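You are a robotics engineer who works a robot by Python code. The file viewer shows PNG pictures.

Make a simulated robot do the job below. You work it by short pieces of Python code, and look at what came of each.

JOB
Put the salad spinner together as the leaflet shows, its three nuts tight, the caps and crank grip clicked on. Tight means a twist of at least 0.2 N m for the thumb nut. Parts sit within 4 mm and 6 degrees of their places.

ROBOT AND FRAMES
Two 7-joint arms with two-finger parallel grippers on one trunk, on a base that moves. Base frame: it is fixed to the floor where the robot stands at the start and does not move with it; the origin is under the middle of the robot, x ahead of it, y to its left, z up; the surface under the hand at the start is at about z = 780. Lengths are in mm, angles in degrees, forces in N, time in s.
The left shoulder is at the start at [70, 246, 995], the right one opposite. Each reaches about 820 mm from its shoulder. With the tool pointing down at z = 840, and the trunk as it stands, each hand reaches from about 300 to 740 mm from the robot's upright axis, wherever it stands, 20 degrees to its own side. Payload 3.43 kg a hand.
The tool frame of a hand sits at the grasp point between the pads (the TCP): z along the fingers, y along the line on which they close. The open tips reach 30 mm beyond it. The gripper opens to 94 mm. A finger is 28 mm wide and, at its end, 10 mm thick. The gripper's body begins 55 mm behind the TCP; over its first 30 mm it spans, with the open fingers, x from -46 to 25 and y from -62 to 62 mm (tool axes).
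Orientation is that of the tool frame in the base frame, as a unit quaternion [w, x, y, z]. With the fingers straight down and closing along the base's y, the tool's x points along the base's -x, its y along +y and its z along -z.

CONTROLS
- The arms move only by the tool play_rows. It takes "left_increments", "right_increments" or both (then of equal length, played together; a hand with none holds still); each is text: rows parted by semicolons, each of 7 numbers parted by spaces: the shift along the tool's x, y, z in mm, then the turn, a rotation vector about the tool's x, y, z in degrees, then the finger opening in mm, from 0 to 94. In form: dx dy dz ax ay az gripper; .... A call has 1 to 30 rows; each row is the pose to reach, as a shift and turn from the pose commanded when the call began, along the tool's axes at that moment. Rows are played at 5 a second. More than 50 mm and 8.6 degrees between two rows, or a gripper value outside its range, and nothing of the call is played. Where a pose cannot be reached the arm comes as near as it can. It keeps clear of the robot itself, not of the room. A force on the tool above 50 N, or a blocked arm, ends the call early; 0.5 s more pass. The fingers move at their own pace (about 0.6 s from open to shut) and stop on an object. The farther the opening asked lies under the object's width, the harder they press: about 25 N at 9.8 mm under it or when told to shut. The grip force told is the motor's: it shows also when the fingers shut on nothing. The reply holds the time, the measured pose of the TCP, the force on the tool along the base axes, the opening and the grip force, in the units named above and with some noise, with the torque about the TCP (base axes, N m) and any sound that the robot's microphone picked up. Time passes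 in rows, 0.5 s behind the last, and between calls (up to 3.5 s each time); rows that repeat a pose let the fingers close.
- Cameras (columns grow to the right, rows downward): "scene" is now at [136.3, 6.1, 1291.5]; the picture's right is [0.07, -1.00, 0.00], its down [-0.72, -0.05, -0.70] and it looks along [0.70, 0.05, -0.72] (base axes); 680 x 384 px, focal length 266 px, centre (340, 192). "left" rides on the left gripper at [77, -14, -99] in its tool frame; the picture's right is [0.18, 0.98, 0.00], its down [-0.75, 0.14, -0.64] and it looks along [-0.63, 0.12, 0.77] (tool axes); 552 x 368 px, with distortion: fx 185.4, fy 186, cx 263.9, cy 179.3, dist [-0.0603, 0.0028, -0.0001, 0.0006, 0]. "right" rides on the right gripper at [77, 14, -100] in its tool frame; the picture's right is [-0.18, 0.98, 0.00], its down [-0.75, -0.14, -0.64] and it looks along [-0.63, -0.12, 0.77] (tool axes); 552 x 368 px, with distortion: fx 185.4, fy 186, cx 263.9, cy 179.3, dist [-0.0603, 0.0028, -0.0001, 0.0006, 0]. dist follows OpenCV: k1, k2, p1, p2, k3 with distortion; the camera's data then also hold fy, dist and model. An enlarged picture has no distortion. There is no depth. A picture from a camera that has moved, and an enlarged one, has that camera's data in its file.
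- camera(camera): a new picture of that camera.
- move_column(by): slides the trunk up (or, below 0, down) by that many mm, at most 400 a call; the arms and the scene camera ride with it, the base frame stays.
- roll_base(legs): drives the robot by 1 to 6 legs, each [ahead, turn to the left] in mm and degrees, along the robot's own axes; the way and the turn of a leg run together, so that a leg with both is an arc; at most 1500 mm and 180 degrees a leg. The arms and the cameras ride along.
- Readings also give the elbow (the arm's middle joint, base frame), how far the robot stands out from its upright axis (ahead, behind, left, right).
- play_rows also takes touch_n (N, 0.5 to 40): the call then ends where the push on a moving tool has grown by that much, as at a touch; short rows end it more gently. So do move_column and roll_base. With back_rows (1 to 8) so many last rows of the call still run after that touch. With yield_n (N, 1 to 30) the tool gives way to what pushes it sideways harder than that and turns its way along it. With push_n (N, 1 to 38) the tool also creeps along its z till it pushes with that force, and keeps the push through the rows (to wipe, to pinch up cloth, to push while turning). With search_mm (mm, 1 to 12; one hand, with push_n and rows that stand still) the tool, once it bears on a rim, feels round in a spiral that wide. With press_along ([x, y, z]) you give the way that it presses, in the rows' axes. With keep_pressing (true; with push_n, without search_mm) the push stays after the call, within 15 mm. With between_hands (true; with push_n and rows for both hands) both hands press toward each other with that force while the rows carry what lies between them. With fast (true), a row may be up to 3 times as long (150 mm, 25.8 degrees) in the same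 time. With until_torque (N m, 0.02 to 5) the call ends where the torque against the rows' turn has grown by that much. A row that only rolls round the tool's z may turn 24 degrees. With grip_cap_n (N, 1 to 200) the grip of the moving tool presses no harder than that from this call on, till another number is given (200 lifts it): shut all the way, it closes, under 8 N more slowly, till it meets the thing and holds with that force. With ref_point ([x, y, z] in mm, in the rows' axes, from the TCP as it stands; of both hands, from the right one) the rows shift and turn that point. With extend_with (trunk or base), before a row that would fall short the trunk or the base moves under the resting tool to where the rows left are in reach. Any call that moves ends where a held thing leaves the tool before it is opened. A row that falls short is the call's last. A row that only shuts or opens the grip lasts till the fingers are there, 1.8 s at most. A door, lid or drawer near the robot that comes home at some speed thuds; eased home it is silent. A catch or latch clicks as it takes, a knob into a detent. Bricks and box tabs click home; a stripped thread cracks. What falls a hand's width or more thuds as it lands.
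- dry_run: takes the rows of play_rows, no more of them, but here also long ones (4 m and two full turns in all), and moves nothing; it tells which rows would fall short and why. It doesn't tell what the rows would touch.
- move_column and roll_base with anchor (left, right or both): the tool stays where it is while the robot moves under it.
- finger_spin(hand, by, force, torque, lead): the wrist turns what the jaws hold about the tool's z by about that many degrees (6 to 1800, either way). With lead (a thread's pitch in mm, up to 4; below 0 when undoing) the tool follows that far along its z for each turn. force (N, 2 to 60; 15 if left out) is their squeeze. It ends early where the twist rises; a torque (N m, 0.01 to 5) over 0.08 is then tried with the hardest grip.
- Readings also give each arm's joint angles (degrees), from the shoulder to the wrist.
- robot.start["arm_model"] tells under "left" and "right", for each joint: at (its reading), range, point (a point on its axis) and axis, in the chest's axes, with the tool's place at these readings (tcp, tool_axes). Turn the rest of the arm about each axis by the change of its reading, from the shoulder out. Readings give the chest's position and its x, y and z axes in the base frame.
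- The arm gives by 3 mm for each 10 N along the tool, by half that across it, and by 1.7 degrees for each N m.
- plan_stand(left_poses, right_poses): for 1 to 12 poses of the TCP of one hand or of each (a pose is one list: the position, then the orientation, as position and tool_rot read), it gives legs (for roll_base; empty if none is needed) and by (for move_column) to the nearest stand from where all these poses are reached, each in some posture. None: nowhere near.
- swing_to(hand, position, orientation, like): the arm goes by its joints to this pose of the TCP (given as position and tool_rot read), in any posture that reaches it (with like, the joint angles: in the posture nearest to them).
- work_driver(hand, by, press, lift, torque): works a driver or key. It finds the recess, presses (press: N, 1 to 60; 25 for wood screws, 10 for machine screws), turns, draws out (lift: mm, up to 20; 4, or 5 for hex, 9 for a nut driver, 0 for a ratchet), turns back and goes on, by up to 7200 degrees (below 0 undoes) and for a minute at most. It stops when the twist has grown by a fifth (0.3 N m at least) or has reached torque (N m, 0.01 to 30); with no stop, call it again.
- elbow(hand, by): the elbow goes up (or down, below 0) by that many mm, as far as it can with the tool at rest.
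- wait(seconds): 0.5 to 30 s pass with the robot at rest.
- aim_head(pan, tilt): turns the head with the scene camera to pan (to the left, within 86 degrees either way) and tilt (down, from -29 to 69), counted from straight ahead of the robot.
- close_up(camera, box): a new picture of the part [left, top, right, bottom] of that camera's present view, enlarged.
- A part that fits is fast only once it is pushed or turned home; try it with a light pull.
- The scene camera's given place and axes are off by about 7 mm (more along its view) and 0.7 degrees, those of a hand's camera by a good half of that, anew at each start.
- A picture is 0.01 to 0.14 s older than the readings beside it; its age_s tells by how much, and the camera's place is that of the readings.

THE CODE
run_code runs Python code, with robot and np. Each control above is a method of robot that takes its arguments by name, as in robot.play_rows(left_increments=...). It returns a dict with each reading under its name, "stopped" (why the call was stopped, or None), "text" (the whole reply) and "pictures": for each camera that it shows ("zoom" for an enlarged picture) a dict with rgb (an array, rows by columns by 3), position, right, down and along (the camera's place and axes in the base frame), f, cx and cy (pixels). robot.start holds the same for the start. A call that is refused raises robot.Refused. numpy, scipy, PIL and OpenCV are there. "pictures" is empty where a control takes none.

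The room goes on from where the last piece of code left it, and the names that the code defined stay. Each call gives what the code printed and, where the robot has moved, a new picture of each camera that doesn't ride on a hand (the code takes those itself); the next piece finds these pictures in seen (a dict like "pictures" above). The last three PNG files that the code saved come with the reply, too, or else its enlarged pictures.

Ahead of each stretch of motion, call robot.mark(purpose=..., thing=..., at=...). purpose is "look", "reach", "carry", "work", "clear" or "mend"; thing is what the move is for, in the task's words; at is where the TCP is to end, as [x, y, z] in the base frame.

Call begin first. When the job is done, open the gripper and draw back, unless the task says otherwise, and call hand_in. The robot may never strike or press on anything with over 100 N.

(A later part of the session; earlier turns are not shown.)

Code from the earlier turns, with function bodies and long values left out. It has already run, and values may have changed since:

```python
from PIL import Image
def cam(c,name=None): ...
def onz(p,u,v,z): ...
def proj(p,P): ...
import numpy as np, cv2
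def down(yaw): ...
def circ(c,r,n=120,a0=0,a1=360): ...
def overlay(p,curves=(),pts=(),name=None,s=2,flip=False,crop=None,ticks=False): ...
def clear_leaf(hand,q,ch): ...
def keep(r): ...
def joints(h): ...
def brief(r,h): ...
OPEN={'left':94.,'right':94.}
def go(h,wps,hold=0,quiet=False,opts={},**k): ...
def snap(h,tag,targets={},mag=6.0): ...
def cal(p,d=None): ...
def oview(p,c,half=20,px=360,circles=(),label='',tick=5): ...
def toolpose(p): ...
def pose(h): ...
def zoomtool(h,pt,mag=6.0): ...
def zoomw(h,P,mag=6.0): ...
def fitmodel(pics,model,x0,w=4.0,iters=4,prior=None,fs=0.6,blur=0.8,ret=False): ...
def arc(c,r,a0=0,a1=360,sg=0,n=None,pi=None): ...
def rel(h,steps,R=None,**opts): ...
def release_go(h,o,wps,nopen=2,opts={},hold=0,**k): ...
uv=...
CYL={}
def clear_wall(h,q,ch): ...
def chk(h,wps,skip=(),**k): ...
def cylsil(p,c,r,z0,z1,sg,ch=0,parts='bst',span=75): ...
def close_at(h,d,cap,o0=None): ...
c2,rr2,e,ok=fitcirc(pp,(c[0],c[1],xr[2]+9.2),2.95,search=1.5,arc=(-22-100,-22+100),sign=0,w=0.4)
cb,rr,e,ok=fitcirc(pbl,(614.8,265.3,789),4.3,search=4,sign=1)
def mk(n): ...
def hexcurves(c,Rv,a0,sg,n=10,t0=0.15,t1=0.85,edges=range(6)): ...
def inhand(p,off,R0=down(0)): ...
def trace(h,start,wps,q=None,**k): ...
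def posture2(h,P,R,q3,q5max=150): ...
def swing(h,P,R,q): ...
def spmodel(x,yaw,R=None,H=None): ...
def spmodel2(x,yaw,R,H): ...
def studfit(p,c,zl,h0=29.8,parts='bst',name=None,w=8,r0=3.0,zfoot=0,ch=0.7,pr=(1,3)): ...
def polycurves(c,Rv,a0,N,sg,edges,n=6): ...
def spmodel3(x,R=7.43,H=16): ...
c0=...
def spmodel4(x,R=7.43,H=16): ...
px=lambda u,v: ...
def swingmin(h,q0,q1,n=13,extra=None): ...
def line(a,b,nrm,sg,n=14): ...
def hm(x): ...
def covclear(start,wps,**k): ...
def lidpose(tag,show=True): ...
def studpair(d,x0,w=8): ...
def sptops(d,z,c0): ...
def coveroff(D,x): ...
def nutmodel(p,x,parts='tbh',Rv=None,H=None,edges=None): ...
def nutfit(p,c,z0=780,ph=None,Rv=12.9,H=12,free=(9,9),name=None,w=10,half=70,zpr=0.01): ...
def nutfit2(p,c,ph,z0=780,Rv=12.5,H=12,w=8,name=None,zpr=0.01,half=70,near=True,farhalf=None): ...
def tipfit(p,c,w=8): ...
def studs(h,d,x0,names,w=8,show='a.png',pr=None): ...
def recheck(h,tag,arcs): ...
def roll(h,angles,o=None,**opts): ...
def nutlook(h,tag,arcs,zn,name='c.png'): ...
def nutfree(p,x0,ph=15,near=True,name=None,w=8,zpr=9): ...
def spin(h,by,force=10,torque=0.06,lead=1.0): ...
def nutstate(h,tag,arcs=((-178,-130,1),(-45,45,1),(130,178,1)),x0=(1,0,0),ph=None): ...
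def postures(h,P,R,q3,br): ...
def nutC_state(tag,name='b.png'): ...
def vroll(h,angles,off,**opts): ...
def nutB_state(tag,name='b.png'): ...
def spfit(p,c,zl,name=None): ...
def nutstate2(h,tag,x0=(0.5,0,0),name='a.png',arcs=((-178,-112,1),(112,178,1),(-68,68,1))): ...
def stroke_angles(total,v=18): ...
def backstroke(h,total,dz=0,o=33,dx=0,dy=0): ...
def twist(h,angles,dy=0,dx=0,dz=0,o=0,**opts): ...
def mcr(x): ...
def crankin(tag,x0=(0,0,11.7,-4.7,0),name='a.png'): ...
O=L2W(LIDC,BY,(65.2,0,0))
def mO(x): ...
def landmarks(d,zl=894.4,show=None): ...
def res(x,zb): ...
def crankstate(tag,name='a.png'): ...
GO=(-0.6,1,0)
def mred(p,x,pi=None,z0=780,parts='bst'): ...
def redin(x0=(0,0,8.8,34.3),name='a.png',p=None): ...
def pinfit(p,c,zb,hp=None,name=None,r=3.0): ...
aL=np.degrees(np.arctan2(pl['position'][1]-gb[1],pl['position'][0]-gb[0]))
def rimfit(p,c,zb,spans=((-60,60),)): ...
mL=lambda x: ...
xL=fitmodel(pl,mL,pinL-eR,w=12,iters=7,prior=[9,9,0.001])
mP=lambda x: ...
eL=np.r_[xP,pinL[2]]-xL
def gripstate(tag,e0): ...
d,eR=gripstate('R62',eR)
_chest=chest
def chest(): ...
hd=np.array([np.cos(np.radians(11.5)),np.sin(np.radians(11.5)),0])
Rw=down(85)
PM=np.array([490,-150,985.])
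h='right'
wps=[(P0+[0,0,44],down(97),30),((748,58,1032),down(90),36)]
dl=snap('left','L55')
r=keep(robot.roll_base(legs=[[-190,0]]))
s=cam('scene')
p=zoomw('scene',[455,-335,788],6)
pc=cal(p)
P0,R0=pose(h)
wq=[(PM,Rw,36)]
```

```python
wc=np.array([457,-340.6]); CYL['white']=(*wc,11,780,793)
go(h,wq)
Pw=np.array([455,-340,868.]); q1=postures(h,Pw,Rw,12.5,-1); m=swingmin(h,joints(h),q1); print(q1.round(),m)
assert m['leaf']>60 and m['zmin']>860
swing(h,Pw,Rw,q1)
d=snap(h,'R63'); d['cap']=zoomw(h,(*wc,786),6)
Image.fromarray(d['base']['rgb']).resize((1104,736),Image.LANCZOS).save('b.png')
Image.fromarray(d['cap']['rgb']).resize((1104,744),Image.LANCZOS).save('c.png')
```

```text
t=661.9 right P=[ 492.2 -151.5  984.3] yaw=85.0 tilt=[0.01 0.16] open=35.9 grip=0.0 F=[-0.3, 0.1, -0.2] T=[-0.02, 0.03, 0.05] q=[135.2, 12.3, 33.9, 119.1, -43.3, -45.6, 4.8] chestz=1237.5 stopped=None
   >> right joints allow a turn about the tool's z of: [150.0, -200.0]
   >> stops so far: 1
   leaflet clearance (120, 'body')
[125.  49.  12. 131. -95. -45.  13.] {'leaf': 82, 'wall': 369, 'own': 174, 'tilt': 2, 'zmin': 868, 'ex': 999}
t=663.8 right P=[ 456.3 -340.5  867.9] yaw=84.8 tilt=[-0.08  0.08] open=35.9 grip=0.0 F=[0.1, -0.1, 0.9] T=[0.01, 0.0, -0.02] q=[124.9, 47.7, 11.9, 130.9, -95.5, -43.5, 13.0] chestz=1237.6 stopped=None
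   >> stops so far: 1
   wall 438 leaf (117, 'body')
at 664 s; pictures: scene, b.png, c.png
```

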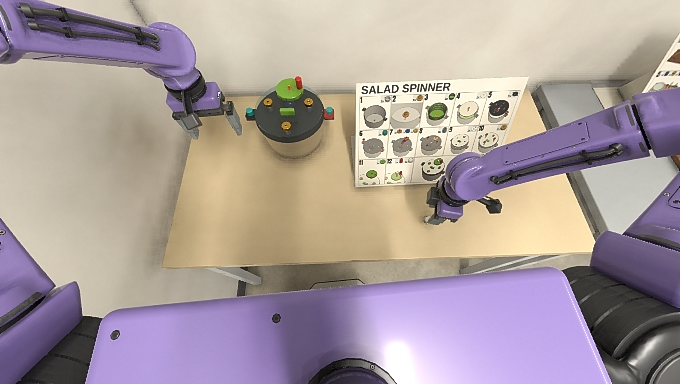

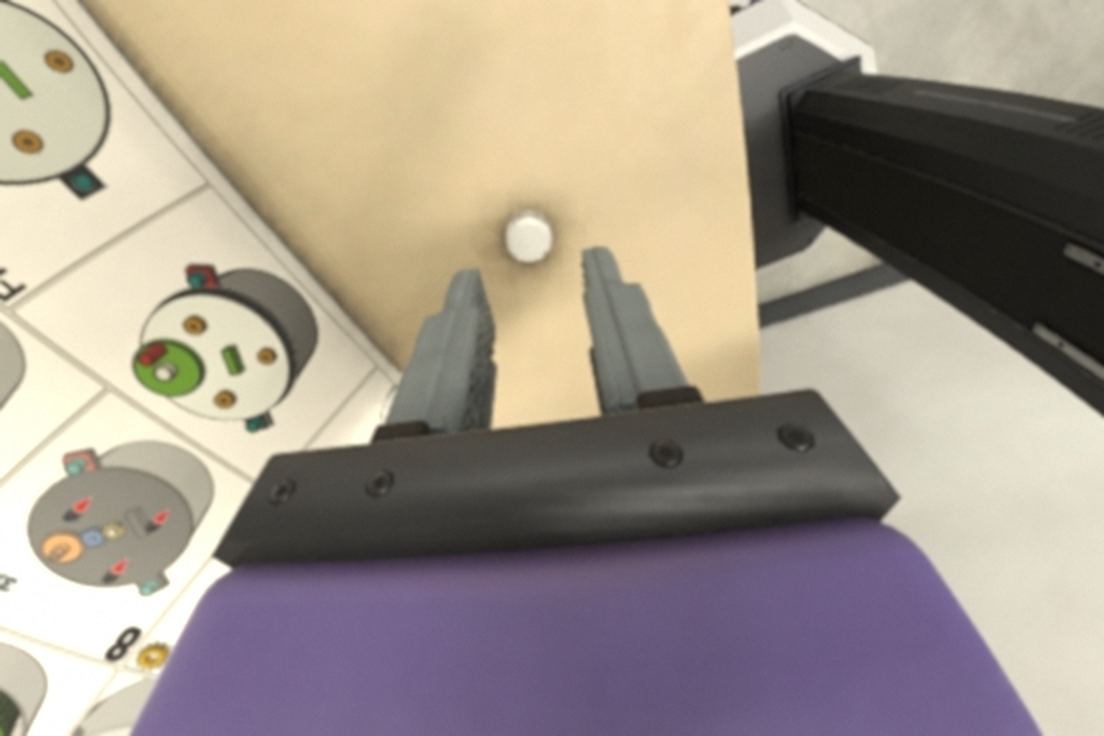

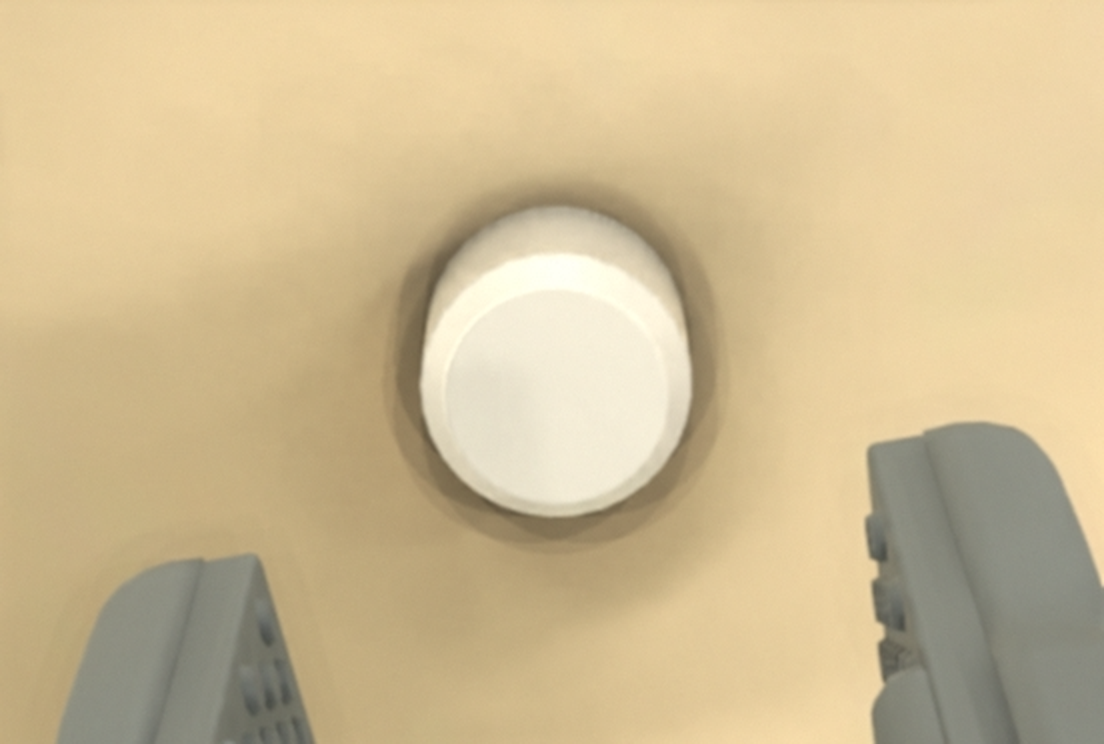

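```python
WO=(0,0,-1)
def mcap(p,x,z0=780,near=70,far=80):
    a=np.degrees(np.arctan2(p['position'][1]-x[1],p['position'][0]-x[0]))
    return [arc((x[0],x[1],z0+0.1),x[2],a-near,a+near,WO,n=30),arc((x[0],x[1],z0+x[3]),x[2],a+180-far,a+180+far,WO,n=36)]
pc=cal(d['cap'])
xw=fitmodel(pc,lambda x:mcap(pc,x),[*wc,11,10],w=14,iters=7)
overlay(pc,[np.concatenate([v[0] for v in mcap(pc,xw)])],name='a.png',s=2)
```

```text
fit [ 456.43 -341.65   10.9    11.16] sd [0.04 0.12 0.09 0.48] rms px 0.16 ok 66/66
at 664 s; pictures: a.png
```

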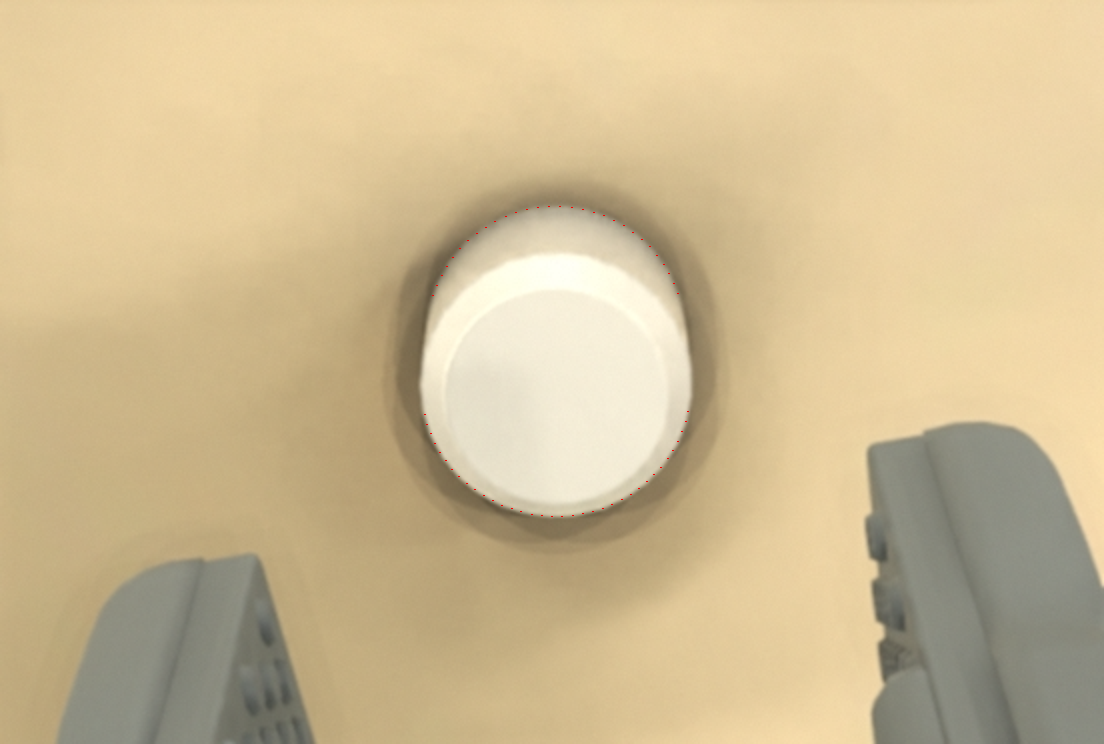

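```python
wc=np.array(xw[:2]); Pg=np.array([wc[0],wc[1]-0.5,812.8])
robot.mark(purpose='reach',thing='white cap',at=[float(v) for v in Pg])
wps=[(Pg+[0,0,20],Rw,35),(Pg,Rw,31)]
print(chk(h,wps,skip=('white',),step=14,blend=10))
r=go(h,wps,step=14,blend=10,opts=dict(touch_n=4))
d=snap(h,'R64'); d['cap']=zoomw(h,(*wc,786),5); pc=cal(d['cap'])
xw=fitmodel(pc,lambda x:mcap(pc,x[:4],z0=x[4]),[*wc,10.9,11.1,780],w=14,iters=7,prior=[99,99,0.001,99,99])
overlay(pc,[np.concatenate([v[0] for v in mcap(pc,xw[:4],z0=xw[4])])],name='a.png',s=2)
P,R=toolpose(d['cap']); print('in tool',R.T@(np.array([xw[0],xw[1],xw[4]])-P))
```

```text
(6, {'leaf': (89, 'body'), 'own': 179, 'wall': 436, 'err': 0.0, 'q': array([ 111.,   46.,   17.,  123., -105.,  -40.,   18.])}, 'every row is in reach') ('body', (86.8, 'table', 5), 'fingers', (82.7, 'leaflet', 4))
True
t=666.3 right P=[ 456.8 -341.8  812.1] yaw=85.4 tilt=[ 0.16 -0.17] open=31.4 grip=0.1 F=[0.0, 0.2, -1.4] T=[0.02, 0.0, 0.01] q=[110.9, 45.0, 16.2, 123.3, -105.9, -39.6, 18.8] chestz=1237.6 stopped=None
   >> right joints allow a turn about the tool's z of: [160.0, -260.0]
   >> stops so far: 1
   leaflet clearance (89, 'body')
  fit [ 457.78 -340.82   10.9    11.01  780.31] sd [0.13 0.49 0.   0.43 1.11] rms px 0.17 ok 66/66
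in tool [ 0.03 -0.82 32.  ]
at 666 s; pictures: scene, a.png
```

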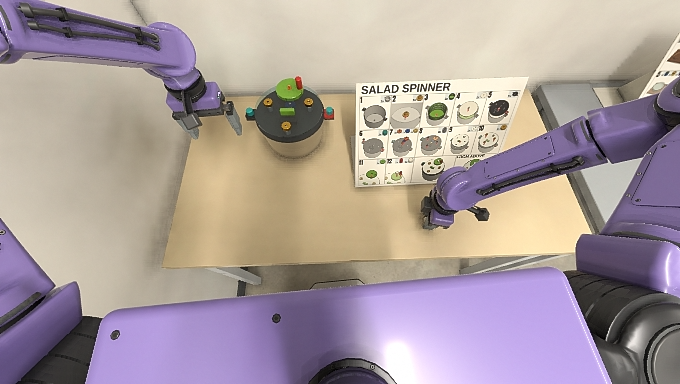

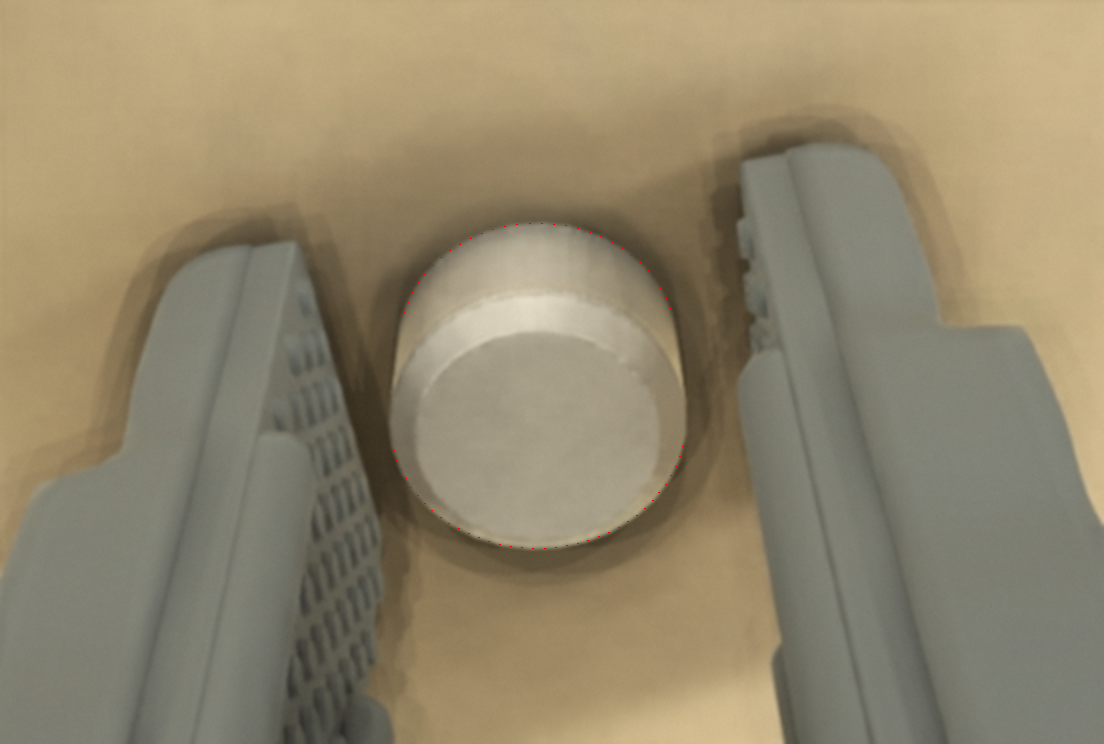

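```python
close_at(h,(0.6,0,0.7),6)
offW=np.array([0,0,32.9])
def capin(x0=(0,0),name='a.png',sg=WO):
    p=zoomtool(h,(0,0,26),5); g=inhand(p,offW)
    def m(x):
        a=np.degrees(np.arctan2(g['position'][1]-x[1],g['position'][0]-x[0]))
        return [arc((x[0],x[1],0.1),10.9,a-65,a+65,sg,n=30),arc((x[0],x[1],x[2]),10.9,a+120,a+240,sg,n=30)]
    x=fitmodel(g,m,[x0[0],x0[1],11],w=12,iters=7); overlay(g,[np.concatenate([v[0] for v in m(x)])],name=name,s=2); return x
xwi=capin()
P0,R0=pose(h)
wl=[((453,-332,872),Rw,0)]
qc=trace(h,(P0,R0),wl)
PM2=np.array([480,-130,985.]); R97=down(97)
q2_=postures(h,PM2,R97,48,-1); print(q2_.round(),swingmin(h,qc,q2_))
Pfin=np.array([771.2,96,937.3+32.9+36])-195*hd
qd=trace(h,(PM2,R97),[(Pfin+[0,0,12],R97,0)],q=q2_)
```

```text
t=667.8 right P=[ 457.2 -341.4  813. ] yaw=85.1 tilt=[ 0.24 -0.09] open=21.6 grip=6.7 F=[0.3, 0.4, 0.6] T=[0.0, -0.02, 0.03] q=[111.1, 44.9, 16.2, 123.1, -105.4, -39.5, 18.4] chestz=1237.6 stopped=None
   >> left_mean force: [-0.18, 0.18, -0.08]
   >> right_mean force: [-0.12, -0.17, 0.07]
   >> right joints allow a turn about the tool's z of: [160.0, -260.0]
   >> stops so far: 1
  fit [ 0.13  0.01 11.34] sd [0.04 0.05 0.09] rms px 0.18 ok 59/60
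    [ 458. -340.  824.] [ 114.   45.   16.  125. -103.  -40.   18.] 197 (93, 'body') 435 0.0
    [ 456. -336.  845.] [ 118.   45.   14.  128. -100.  -42.   17.] 185 (105, 'body') 436 0.0
    [ 454. -333.  863.] [123.  45.  13. 130. -97. -43.  15.] 176 (115, 'body') 438 0.0
    [ 453. -332.  872.] [125.  45.  13. 132. -95. -43.  15.] 172 (120, 'body') 438 0.0
[122.  22.  48. 118. -56. -62.  10.] {'leaf': 83, 'wall': 376, 'own': 169, 'tilt': 3, 'zmin': 873, 'ex': 999}
    [ 487. -117.  987.] [121.  20.  49. 115. -54. -63.   9.] 197 (121, 'body') 373 0.0
    [500. -92. 992.] [119.  16.  51. 109. -50. -65.   8.] 203 (112, 'body') 356 0.0
    [516. -63. 997.] [117.  12.  53. 101. -47. -68.   6.] 211 (108, 'body') 337 0.0
    [ 532.  -34. 1002.] [115.   7.  55.  93. -43. -71.   5.] 220 (110, 'body') 317 0.0
    [ 547.   -4. 1007.] [113.   2.  57.  84. -40. -75.   3.] 229 (117, 'body') 297 0.0
    [ 563.   25. 1012.] [110.  -3.  58.  73. -37. -79.   1.] 237 (122, 'cam') 277 0.0
    [ 575.   47. 1016.] [107.  -8.  59.  64. -34. -83.  -1.] 241 (122, 'cam') 263 0.0
    [ 580.   57. 1018.] [106. -10.  59.  59. -33. -85.  -2.] 242 (123, 'cam') 256 0.0
at 668 s; pictures: scene, a.png
```

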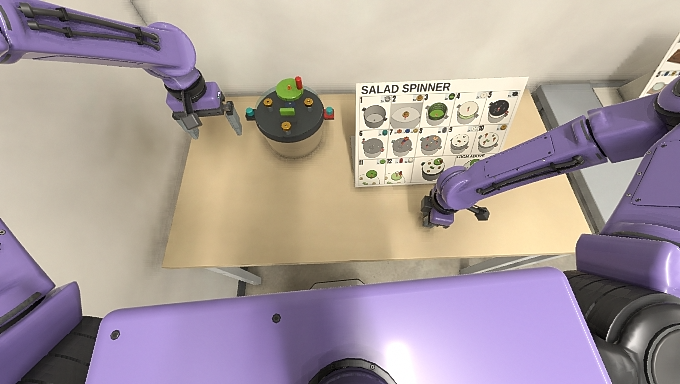

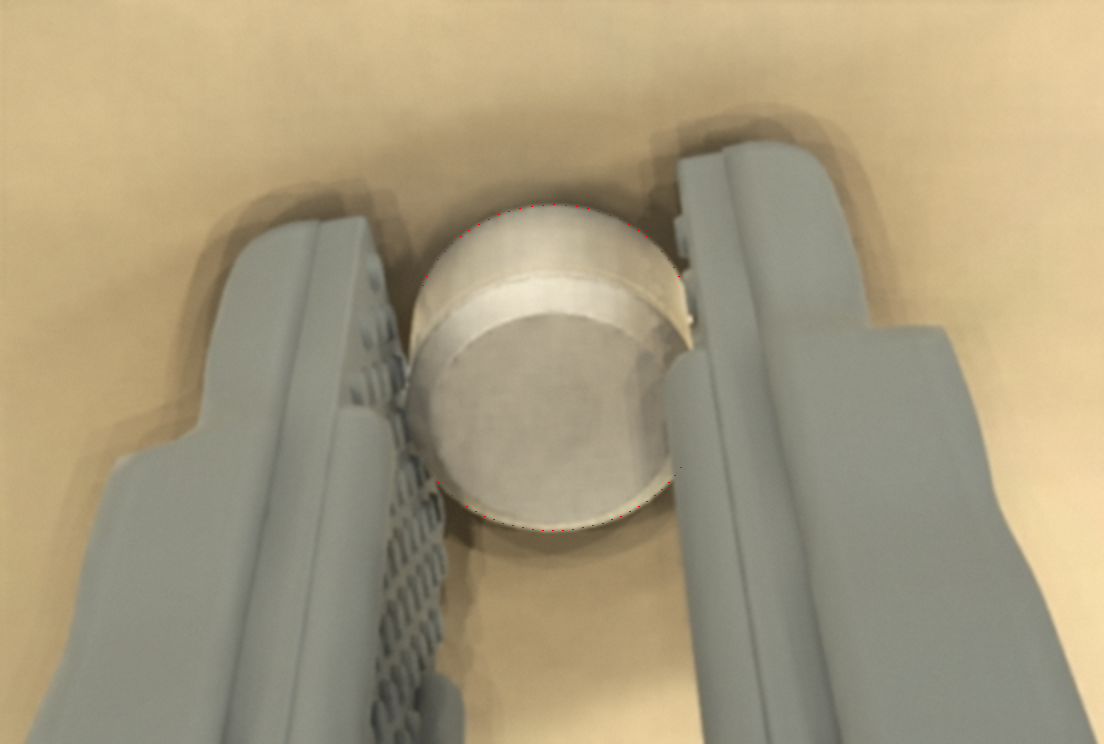

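```python
robot.mark(purpose='carry',thing='white cap',at=[771.2,96,962])
go(h,wl,step=22,opts=dict(grip_cap_n=11))
q2_=postures(h,PM2,R97,49,-1); m=swingmin(h,joints(h),q2_); print(m); assert m['leaf']>60
swing(h,PM2,R97,q2_)
wps=[(Pfin+[0,0,10],R97,0)]; assert chk(h,wps)
go(h,wps)
xwi=capin()
print([clear_leaf('right',joints('right'),(_chest()[0],_chest()[1]+b*hd)) for b in range(0,200,39)],clear_wall('left',joints('left'),(_chest()[0],_chest()[1]+195*hd)))
```

```text
t=669.2 right P=[ 451.8 -332.9  872.9] yaw=85.1 tilt=[-0.16  0.01] open=21.5 grip=9.6 F=[-0.5, 0.2, 0.3] T=[-0.02, -0.02, -0.02] q=[125.6, 46.2, 12.6, 132.1, -94.7, -43.8, 14.5] chestz=1237.7 stopped=None
   >> right joints allow a turn about the tool's z of: [160.0, -260.0]
   >> stops so far: 1
   leaflet clearance (123, 'body')
{'leaf': 83, 'wall': 376, 'own': 170, 'tilt': 3, 'zmin': 874, 'ex': 999}
t=670.9 right P=[ 479.8 -129.4  983.6] yaw=96.8 tilt=[-0.25  0.07] open=21.5 grip=9.8 F=[0.7, 0.0, 0.5] T=[0.0, -0.02, -0.02] q=[119.8, 24.1, 50.7, 118.1, -56.8, -65.5, 12.1] chestz=1237.0 stopped=None
   >> stops so far: 1
   wall 381 leaf (126, 'body')
(8, {'leaf': (107, 'body'), 'own': 200, 'wall': 256, 'err': 0.0, 'q': array([105.,  -9.,  61.,  60., -36., -86.,  -0.])}, 'every row is in reach') ('body', (103.6, 'leaflet', 3), 'fingers', (65.5, 'nutC', 7))
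t=673.0 right P=[ 578.6   57.5 1017.7] yaw=97.4 tilt=[0.08 0.09] open=21.5 grip=9.5 F=[0.1, 0.0, -0.5] T=[0.0, -0.01, -0.02] q=[104.9, -8.5, 61.5, 60.3, -36.1, -85.7, -0.5] chestz=1236.8 stopped=None
   >> right joints allow a turn about the tool's z of: [140.0, -190.0]
   >> stops so far: 1
   leaflet clearance (121, 'cam')
  fit [-0.01 -0.05 11.94] sd [0.05 0.09 0.11] rms px 0.36 ok 43/60
[(121, 'cam'), (101, 'cam'), (89, 'cam'), (89, 'cam'), (100, 'cam'), (119, 'cam')] 75
at 673 s; pictures: scene, a.png
```

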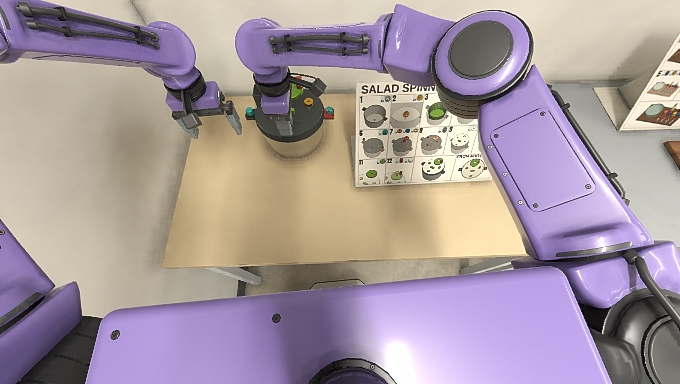

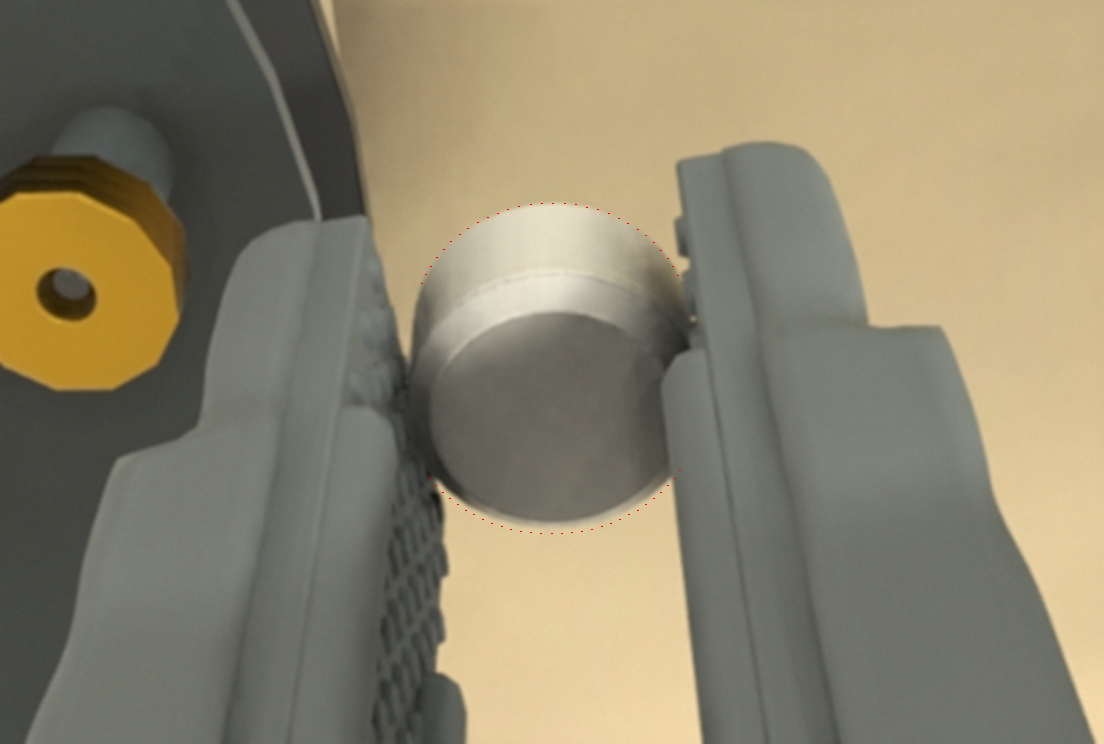

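```python
r=keep(robot.roll_base(legs=[[190,0]])); brief(r,'right'); print(r['robot x, y, heading'],r['left_position'])
pinO=np.array([771.3,95.8,937.3])
d=snap(h,'R65'); d['pin']=zoomw(h,pinO,6); d['l']=zoomw('left',pinO+[0,0,15],6)
Image.fromarray(d['base']['rgb']).resize((1104,736),Image.LANCZOS).save('a.png')
Image.fromarray(d['pin']['rgb']).resize((1104,744),Image.LANCZOS).save('b.png')
Image.fromarray(d['l']['rgb']).resize((1104,744),Image.LANCZOS).save('c.png')
```

```text
t=675.0 right P=[ 768.1   93.5 1016.1] yaw=97.2 tilt=[ 0. -0.] open=21.5 grip=9.1 F=[0.0, -0.7, -0.7] T=[0.0, 0.06, 0.04] q=[104.9, -8.5, 61.5, 60.5, -36.1, -85.6, -0.4] chestz=1237.4 stopped=None
   >> stops so far: 1
[265.1, -102.7, 11.2] [743.7, 260.6, 1010.9]
at 675 s; pictures: scene, a.png, b.png, c.png
```

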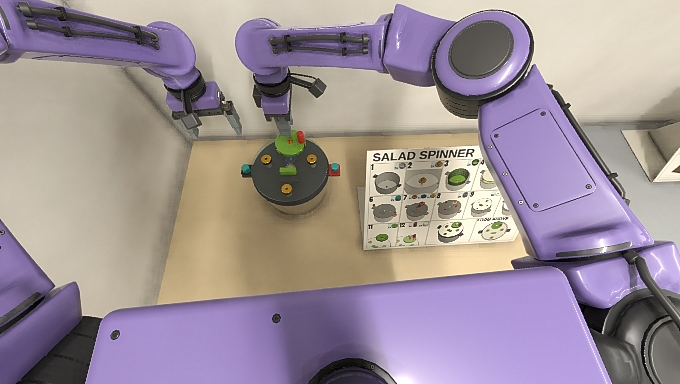

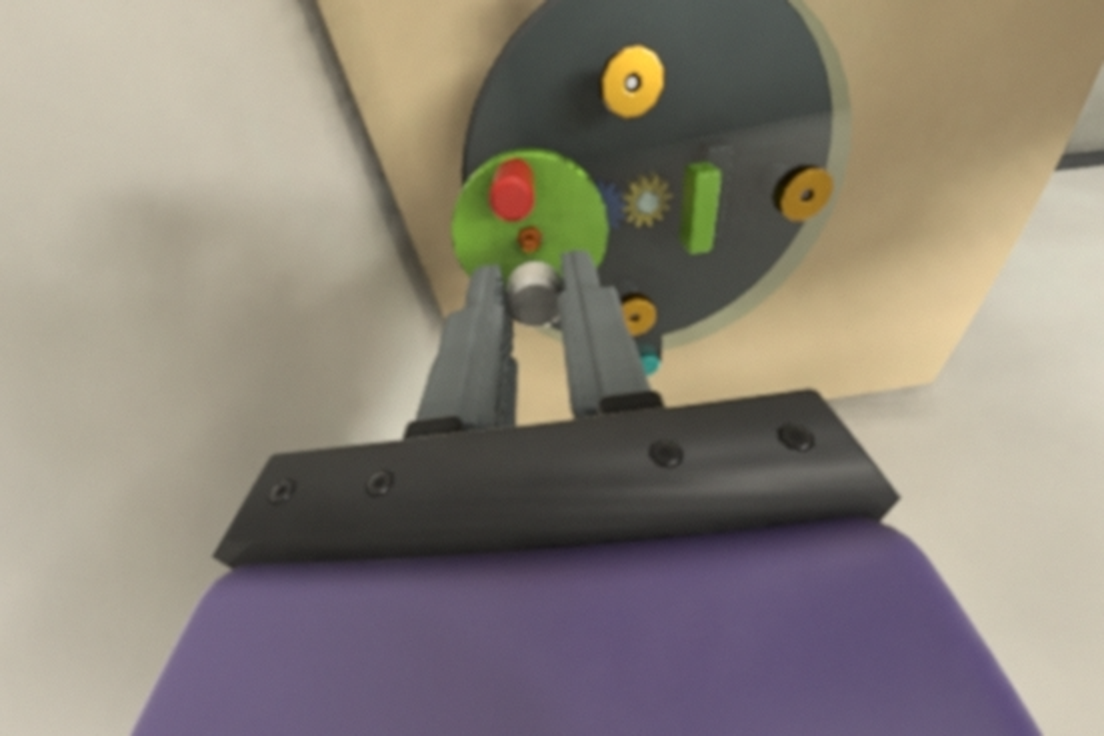

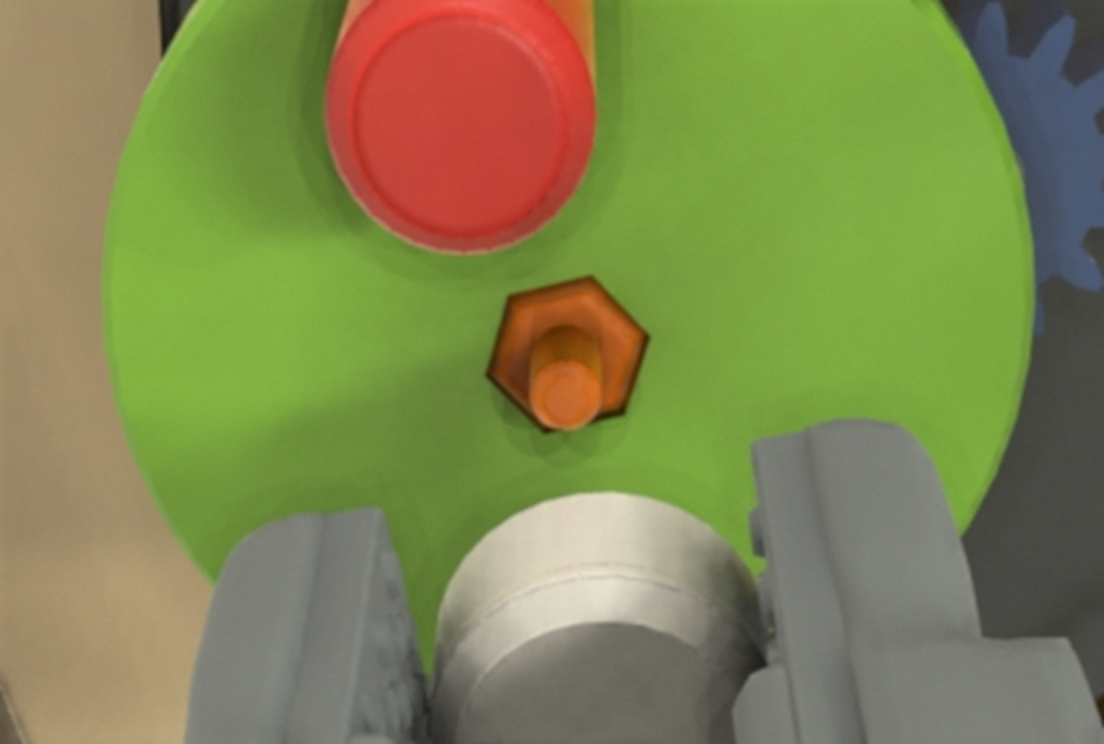

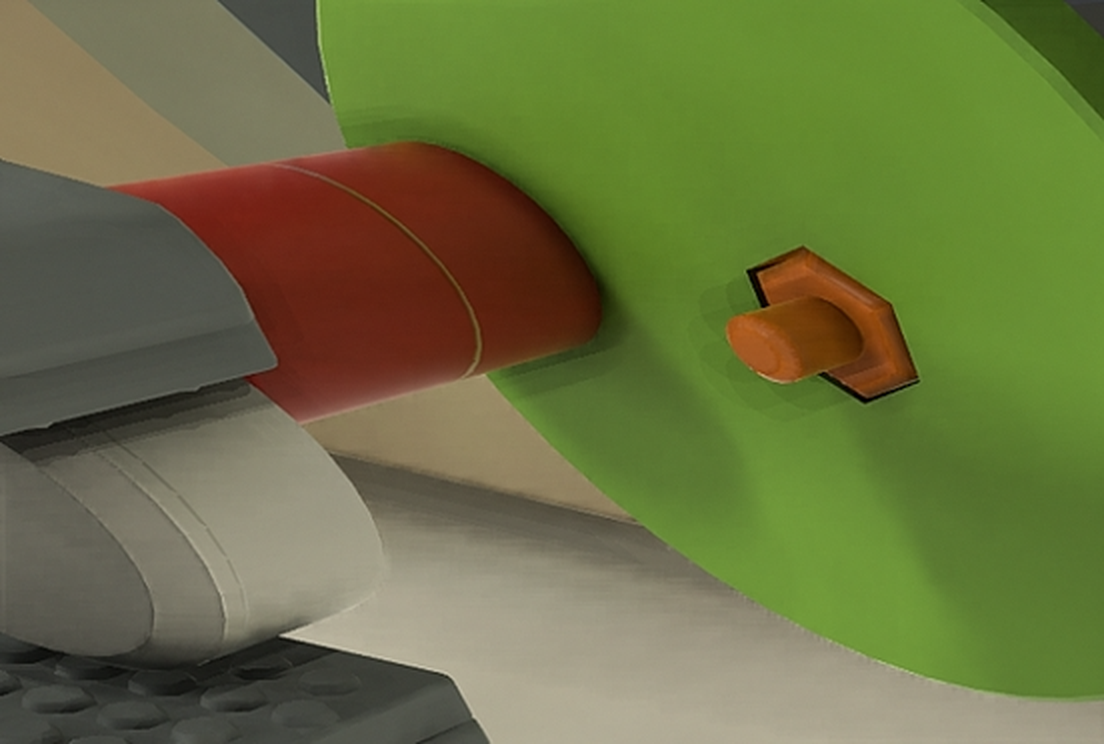

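```python
zc=928.8; OG=(-1,1,0)
def orfit(p,c,name=None,sides=True):
    a=np.degrees(np.arctan2(p['position'][1]-c[1],p['position'][0]-c[0]))
    m=lambda x:[arc((x[0],x[1],zc+8.6-1),3.0,a+110,a+250,OG,n=24),arc((x[0],x[1],zc-0.3),3.0,a-60,a+60,0,n=14)]
    x=fitmodel(p,m,c[:2],w=14,iters=7)
    if name: overlay(p,[np.concatenate([v[0] for v in m(x)]),circ((x[0],x[1],zc+8.6),2)],name=name,s=2)
    return x
def redtop(p,c):
    a=np.degrees(np.arctan2(p['position'][1]-c[1],p['position'][0]-c[0]))
    m=lambda x:[arc((x[0],x[1],zc+32.2),8.9,a+100,a+260,GO,n=40),arc((x[0],x[1],zc+34.2),7.0,0,360,0,n=40)]
    return fitmodel(p,m[:1] if False else (lambda x:m(x)[:1]),c[:2],w=14,iters=7)
pp=cal(d['pin']); pl=cal(d['l'])
uv=np.array([567,399])/2; c0=onz(pp,uv,zc+8.6); c0=np.array(c0).ravel(); print(c0)
oR=orfit(pp,c0,'a.png')
c1=np.array(onz(pl,np.array([755,346])/2,zc+8.6)).ravel(); oL=orfit(pl,c1)
c2=np.array(onz(pp,np.array([461,121])/2,zc+34.2)).ravel(); rt0=redtop(pp,c2); print('red top',c2,rt0,'dir',np.degrees(np.arctan2(rt0[1]-oR[1],rt0[0]-oR[0])),np.hypot(*(rt0-oR)))
xwi=capin(name='b.png',sg=0); P,R=toolpose(d['pin']); cb=P+R@(offW+down(0).T@np.array([xwi[0],xwi[1],0])); eR=np.r_[oR,zc+8.6]-cb
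aL=np.degrees(np.arctan2(pl['position'][1]-cb[1],pl['position'][0]-cb[0]))
def capL(pl,c):
    mL=lambda x:[arc(x[:3],10.95,aL-85,aL+25,0,n=30)]+[cylsil(pl,x,10.95,x[2],x[2]+10,0,parts='s')[0]]
    x=fitmodel(pl,mL,c,w=18,iters=8,prior=[9,9,0.001]); return x,np.concatenate([v[0] for v in mL(x)])
xL,cv=capL(pl,np.r_[oL,zc+8.6]-eR); eL=np.r_[oL,zc+8.6]-xL
overlay(pl,[cv,circ((*oL,zc+8.6),2)],name='c.png',s=2)
def twoview(eR,eL,pr,pl,X):
    rR=X-pr['position']; rR/=-rR[2]; rL=X-pl['position']; rL/=-rL[2]
    ts=np.linalg.lstsq(np.c_[rR,-rL],eL-eR,rcond=None)[0]; return eR+ts[0]*rR,eL+ts[1]*rL
print('right',eR,'left',eL,twoview(eR,eL,pp,pl,pinO))
```

```text
Traceback (most recent call last):
  File "code318", line 13, in <module>
    uv=np.array([567,399])/2; c0=onz(pp,uv,zc+8.6); c0=np.array(c0).ravel(); print(c0)
                                 ~~~^^^^^^^^^^^^^^
TypeError: onz() missing 1 required positional argument: 'z'
at 675 s; pictures: none, as the robot has not moved
```

```python
c0=np.array(onz(pp,567/2,399/2,zc+8.6)).ravel(); print(c0)
oR=orfit(pp,c0,'a.png')
c1=np.array(onz(pl,755/2,346/2,zc+8.6)).ravel(); print(c1); oL=orfit(pl,c1)
def redtop(p,c):
    a=np.degrees(np.arctan2(p['position'][1]-c[1],p['position'][0]-c[0]))
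    return fitmodel(p,lambda x:[arc((x[0],x[1],zc+32.2),8.9,a+100,a+260,GO,n=40)],c[:2],w=14,iters=7)
c2=np.array(onz(pp,461/2,121/2,zc+34.2)).ravel(); rt0=redtop(pp,c2); print('red top',c2,rt0,'dir',np.degrees(np.arctan2(rt0[1]-oR[1],rt0[0]-oR[0])),np.hypot(*(rt0-oR)))
xwi=capin(name='b.png',sg=0); P,R=toolpose(d['pin']); cb=P+R@(offW+down(0).T@np.array([xwi[0],xwi[1],0])); eR=np.r_[oR,zc+8.6]-cb
aL=np.degrees(np.arctan2(pl['position'][1]-cb[1],pl['position'][0]-cb[0]))
def capL(pl,c):
    mL=lambda x:[arc(x[:3],10.95,aL-85,aL+25,0,n=30)]+[cylsil(pl,x,10.95,x[2],x[2]+10,0,parts='s')[0]]
    x=fitmodel(pl,mL,c,w=18,iters=8,prior=[9,9,0.001]); return x,np.concatenate([v[0] for v in mL(x)])
xL,cv=capL(pl,np.r_[oL,zc+8.6]-eR); eL=np.r_[oL,zc+8.6]-xL
overlay(pl,[cv,circ((*oL,zc+8.6),2)],name='c.png',s=2)
def twoview(eR,eL,pr,pl,X):
    rR=X-pr['position']; rR/=-rR[2]; rL=X-pl['position']; rL/=-rL[2]
    ts=np.linalg.lstsq(np.c_[rR,-rL],eL-eR,rcond=None)[0]; return eR+ts[0]*rR,eL+ts[1]*rL
print('right',eR,'left',eL,twoview(eR,eL,pp,pl,pinO))
```

```text
[770.21  97.63 937.4 ]
  fit [770.42  97.67] sd [0.07 0.04] rms px 0.26 ok 36/38
[769.82  96.72 937.4 ]
  fit [770.37  96.6 ] sd [0.07 0.05] rms px 0.30 ok 36/38
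  fit [775.69  67.74] sd [0.04 0.03] rms px 0.29 ok 40/40
red top [775.52  67.38 963.  ] [775.69  67.74] dir -80.00423662589476 30.389395396042136
  fit [-0.03 -0.03 10.29] sd [0.04 0.07 0.11] rms px 0.29 ok 49/60
  fit [765.9   96.47 985.11] sd [0.05 0.05 0.  ] rms px 0.35 ok 38/44
right [  2.57   3.3  -47.71] left [  4.47   0.13 -47.71] (array([  2.5 ,   2.21, -45.06]), array([  2.8 ,   2.35, -45.  ]))
at 675 s; pictures: a.png, b.png, c.png
```

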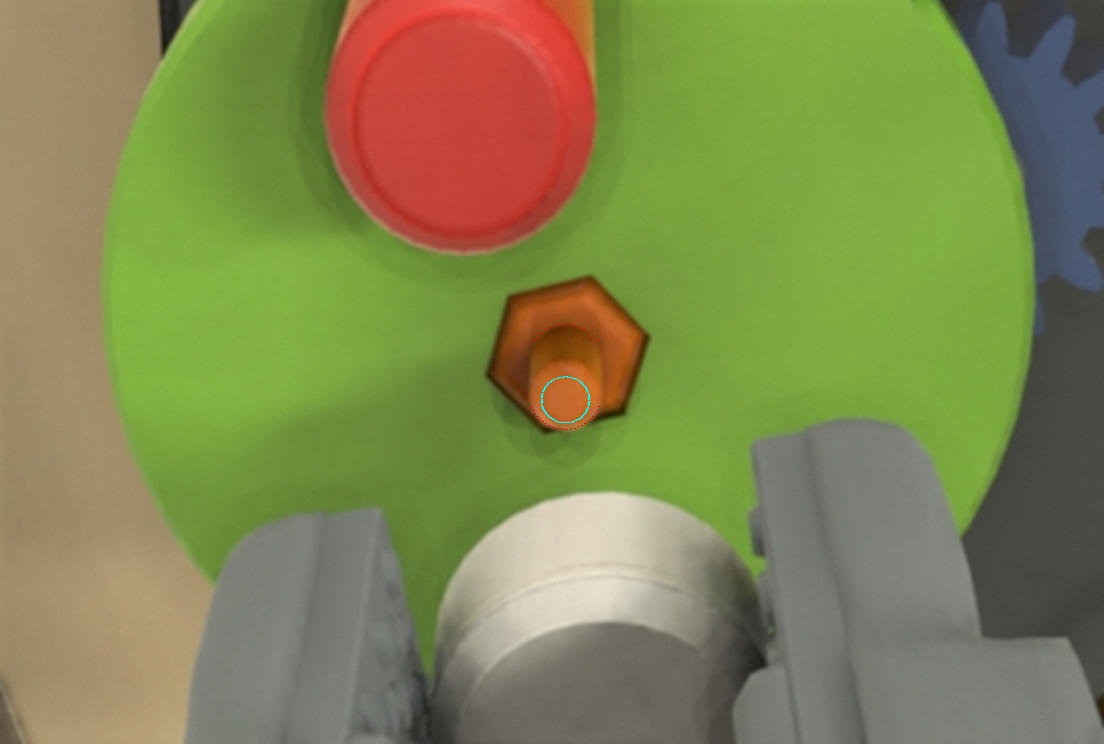

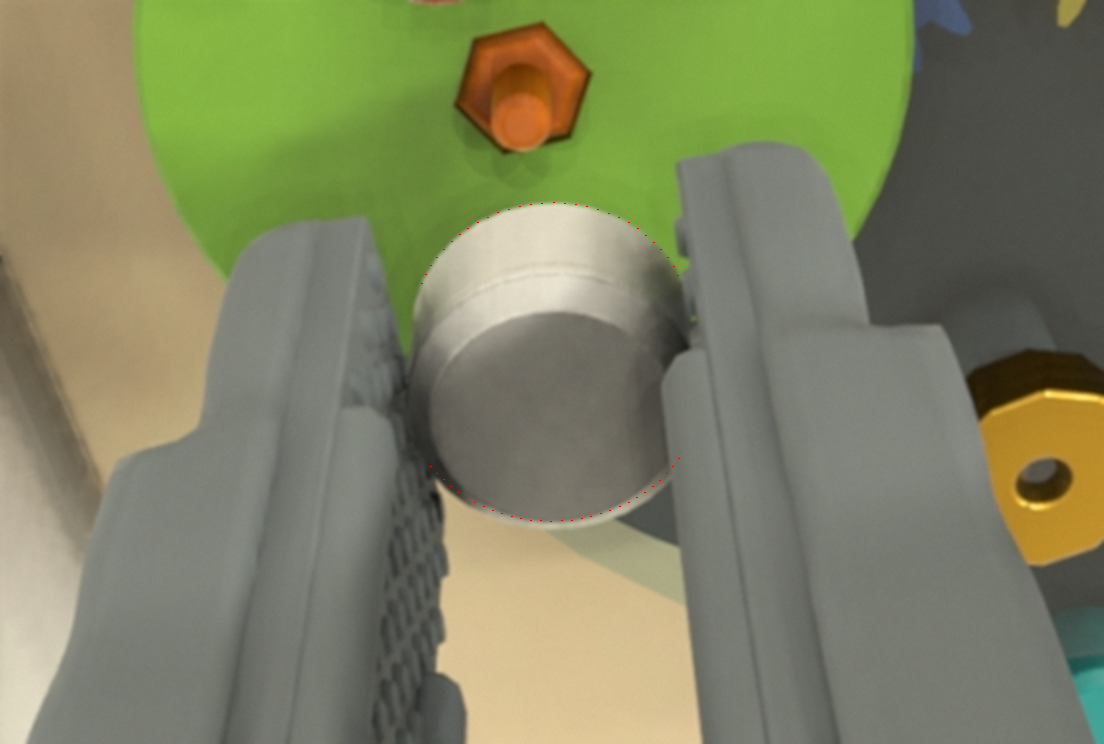

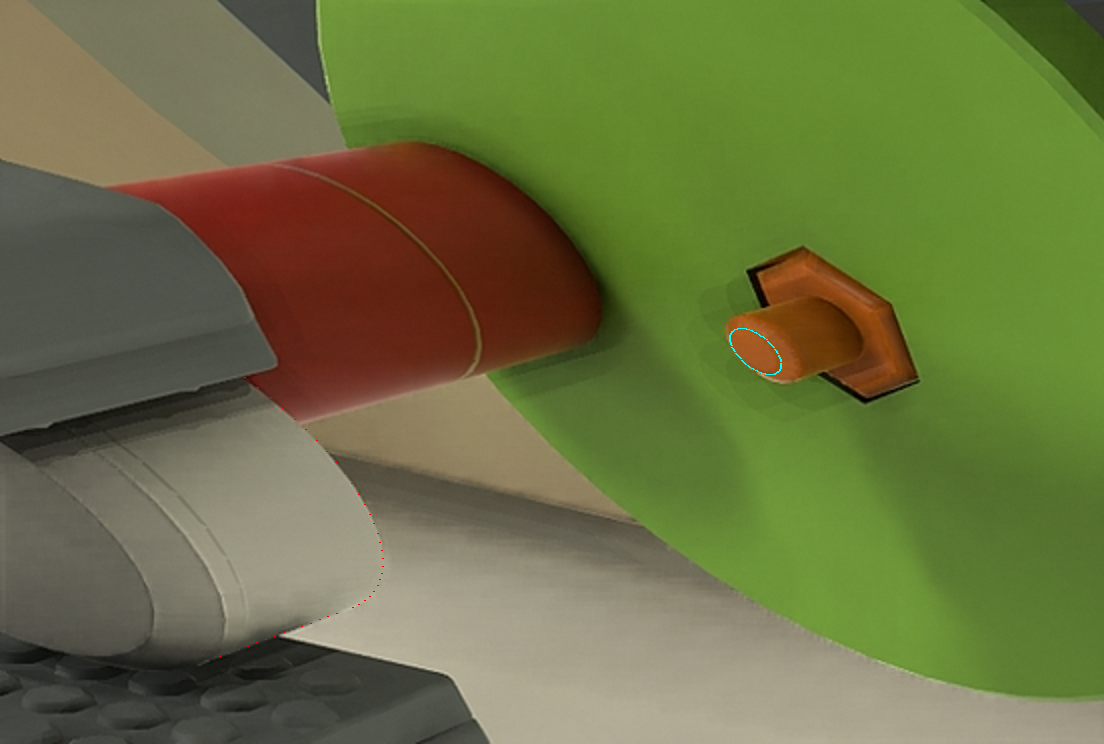

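```python
def hexL(pl,c):
    a=np.degrees(np.arctan2(pl['position'][1]-c[1],pl['position'][0]-c[0]))
    near=[k for k in range(6) if abs((9.5+60*k+30-a+180)%360-180)<55]
    m=lambda x:hexcurves((x[0],x[1],zc),7.34,9.8,OG,edges=near,t0=0.1,t1=0.9)
    x=fitmodel(pl,m,c[:2],w=10,iters=6); return x,np.concatenate([v[0] for v in m(x)])
hx0,_=hexL(pl,oL)
r=rel(h,[(1.3,1.2,-6),(2.6,2.3,-17),(2.6,2.3,-29),(2.6,2.3,-38),(2.6,2.3,-42)])
def capstate(tag,e0):
    d=snap(h,tag); d['pin']=zoomw(h,pinO+[2,-12,12],5); d['l']=zoomw('left',pinO+[0,0,3],6); pp_=cal(d['pin']); pl_=cal(d['l'])
    sh=redtop(pp_,rt0)-rt0; xw_=capin(name='b.png',sg=0); P,R=toolpose(d['pin']); cb=P+R@(offW+down(0).T@np.array([xwi[0],xwi[1],0]))
    eR=np.r_[oR+sh,zc+8.6]-cb
    hx,cv2=hexL(pl_,hx0); oL_=oL+hx-hx0
    xL,cv=capL(pl_,np.r_[oL_,zc+8.6]-eR); eL=np.r_[oL_,zc+8.6]-xL
    overlay(pl_,[cv,cv2],name='c.png',s=2); Image.fromarray(d['pin']['rgb']).resize((1104,744),Image.LANCZOS).save('a.png')
    tv=twoview(eR,eL,pp_,pl_,pinO); print('right',eR,'left',eL,tv); return d,(tv[0]+tv[1])/2
d,e=capstate('R66',None)
```

```text
fit [769.81  97.26] sd [0.09 0.07] rms px 0.10 ok 20/20
t=676.4 right P=[768.3  95.3 976.4] yaw=97.2 tilt=[0.08 0.09] open=21.5 grip=9.9 F=[0.3, -1.0, 0.2] T=[0.01, 0.03, 0.03] q=[100.6, -10.3, 58.6, 57.7, -38.7, -81.4, -2.8] chestz=1237.2 stopped=None
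   >> right joints allow a turn about the tool's z of: [140.0, -180.0]
   >> stops so far: 1
  fit [775.73  67.58] sd [0.04 0.05] rms px 0.50 ok 40/40
  fit [-0.06 -0.01 11.41] sd [0.04 0.05 0.09] rms px 0.14 ok 55/60
  fit [770.43  96.92] sd [0.09 0.07] rms px 0.10 ok 20/20
  fit [767.79  96.09 944.36] sd [0.06 0.04 0.  ] rms px 0.14 ok 38/44
right [ 2.16  2.3  -6.96] left [ 3.2   0.17 -6.96] (array([ 2.09,  1.44, -5.36]), array([ 2.19,  1.48, -5.33]))
at 676 s; pictures: scene, b.png, c.png, a.png
```

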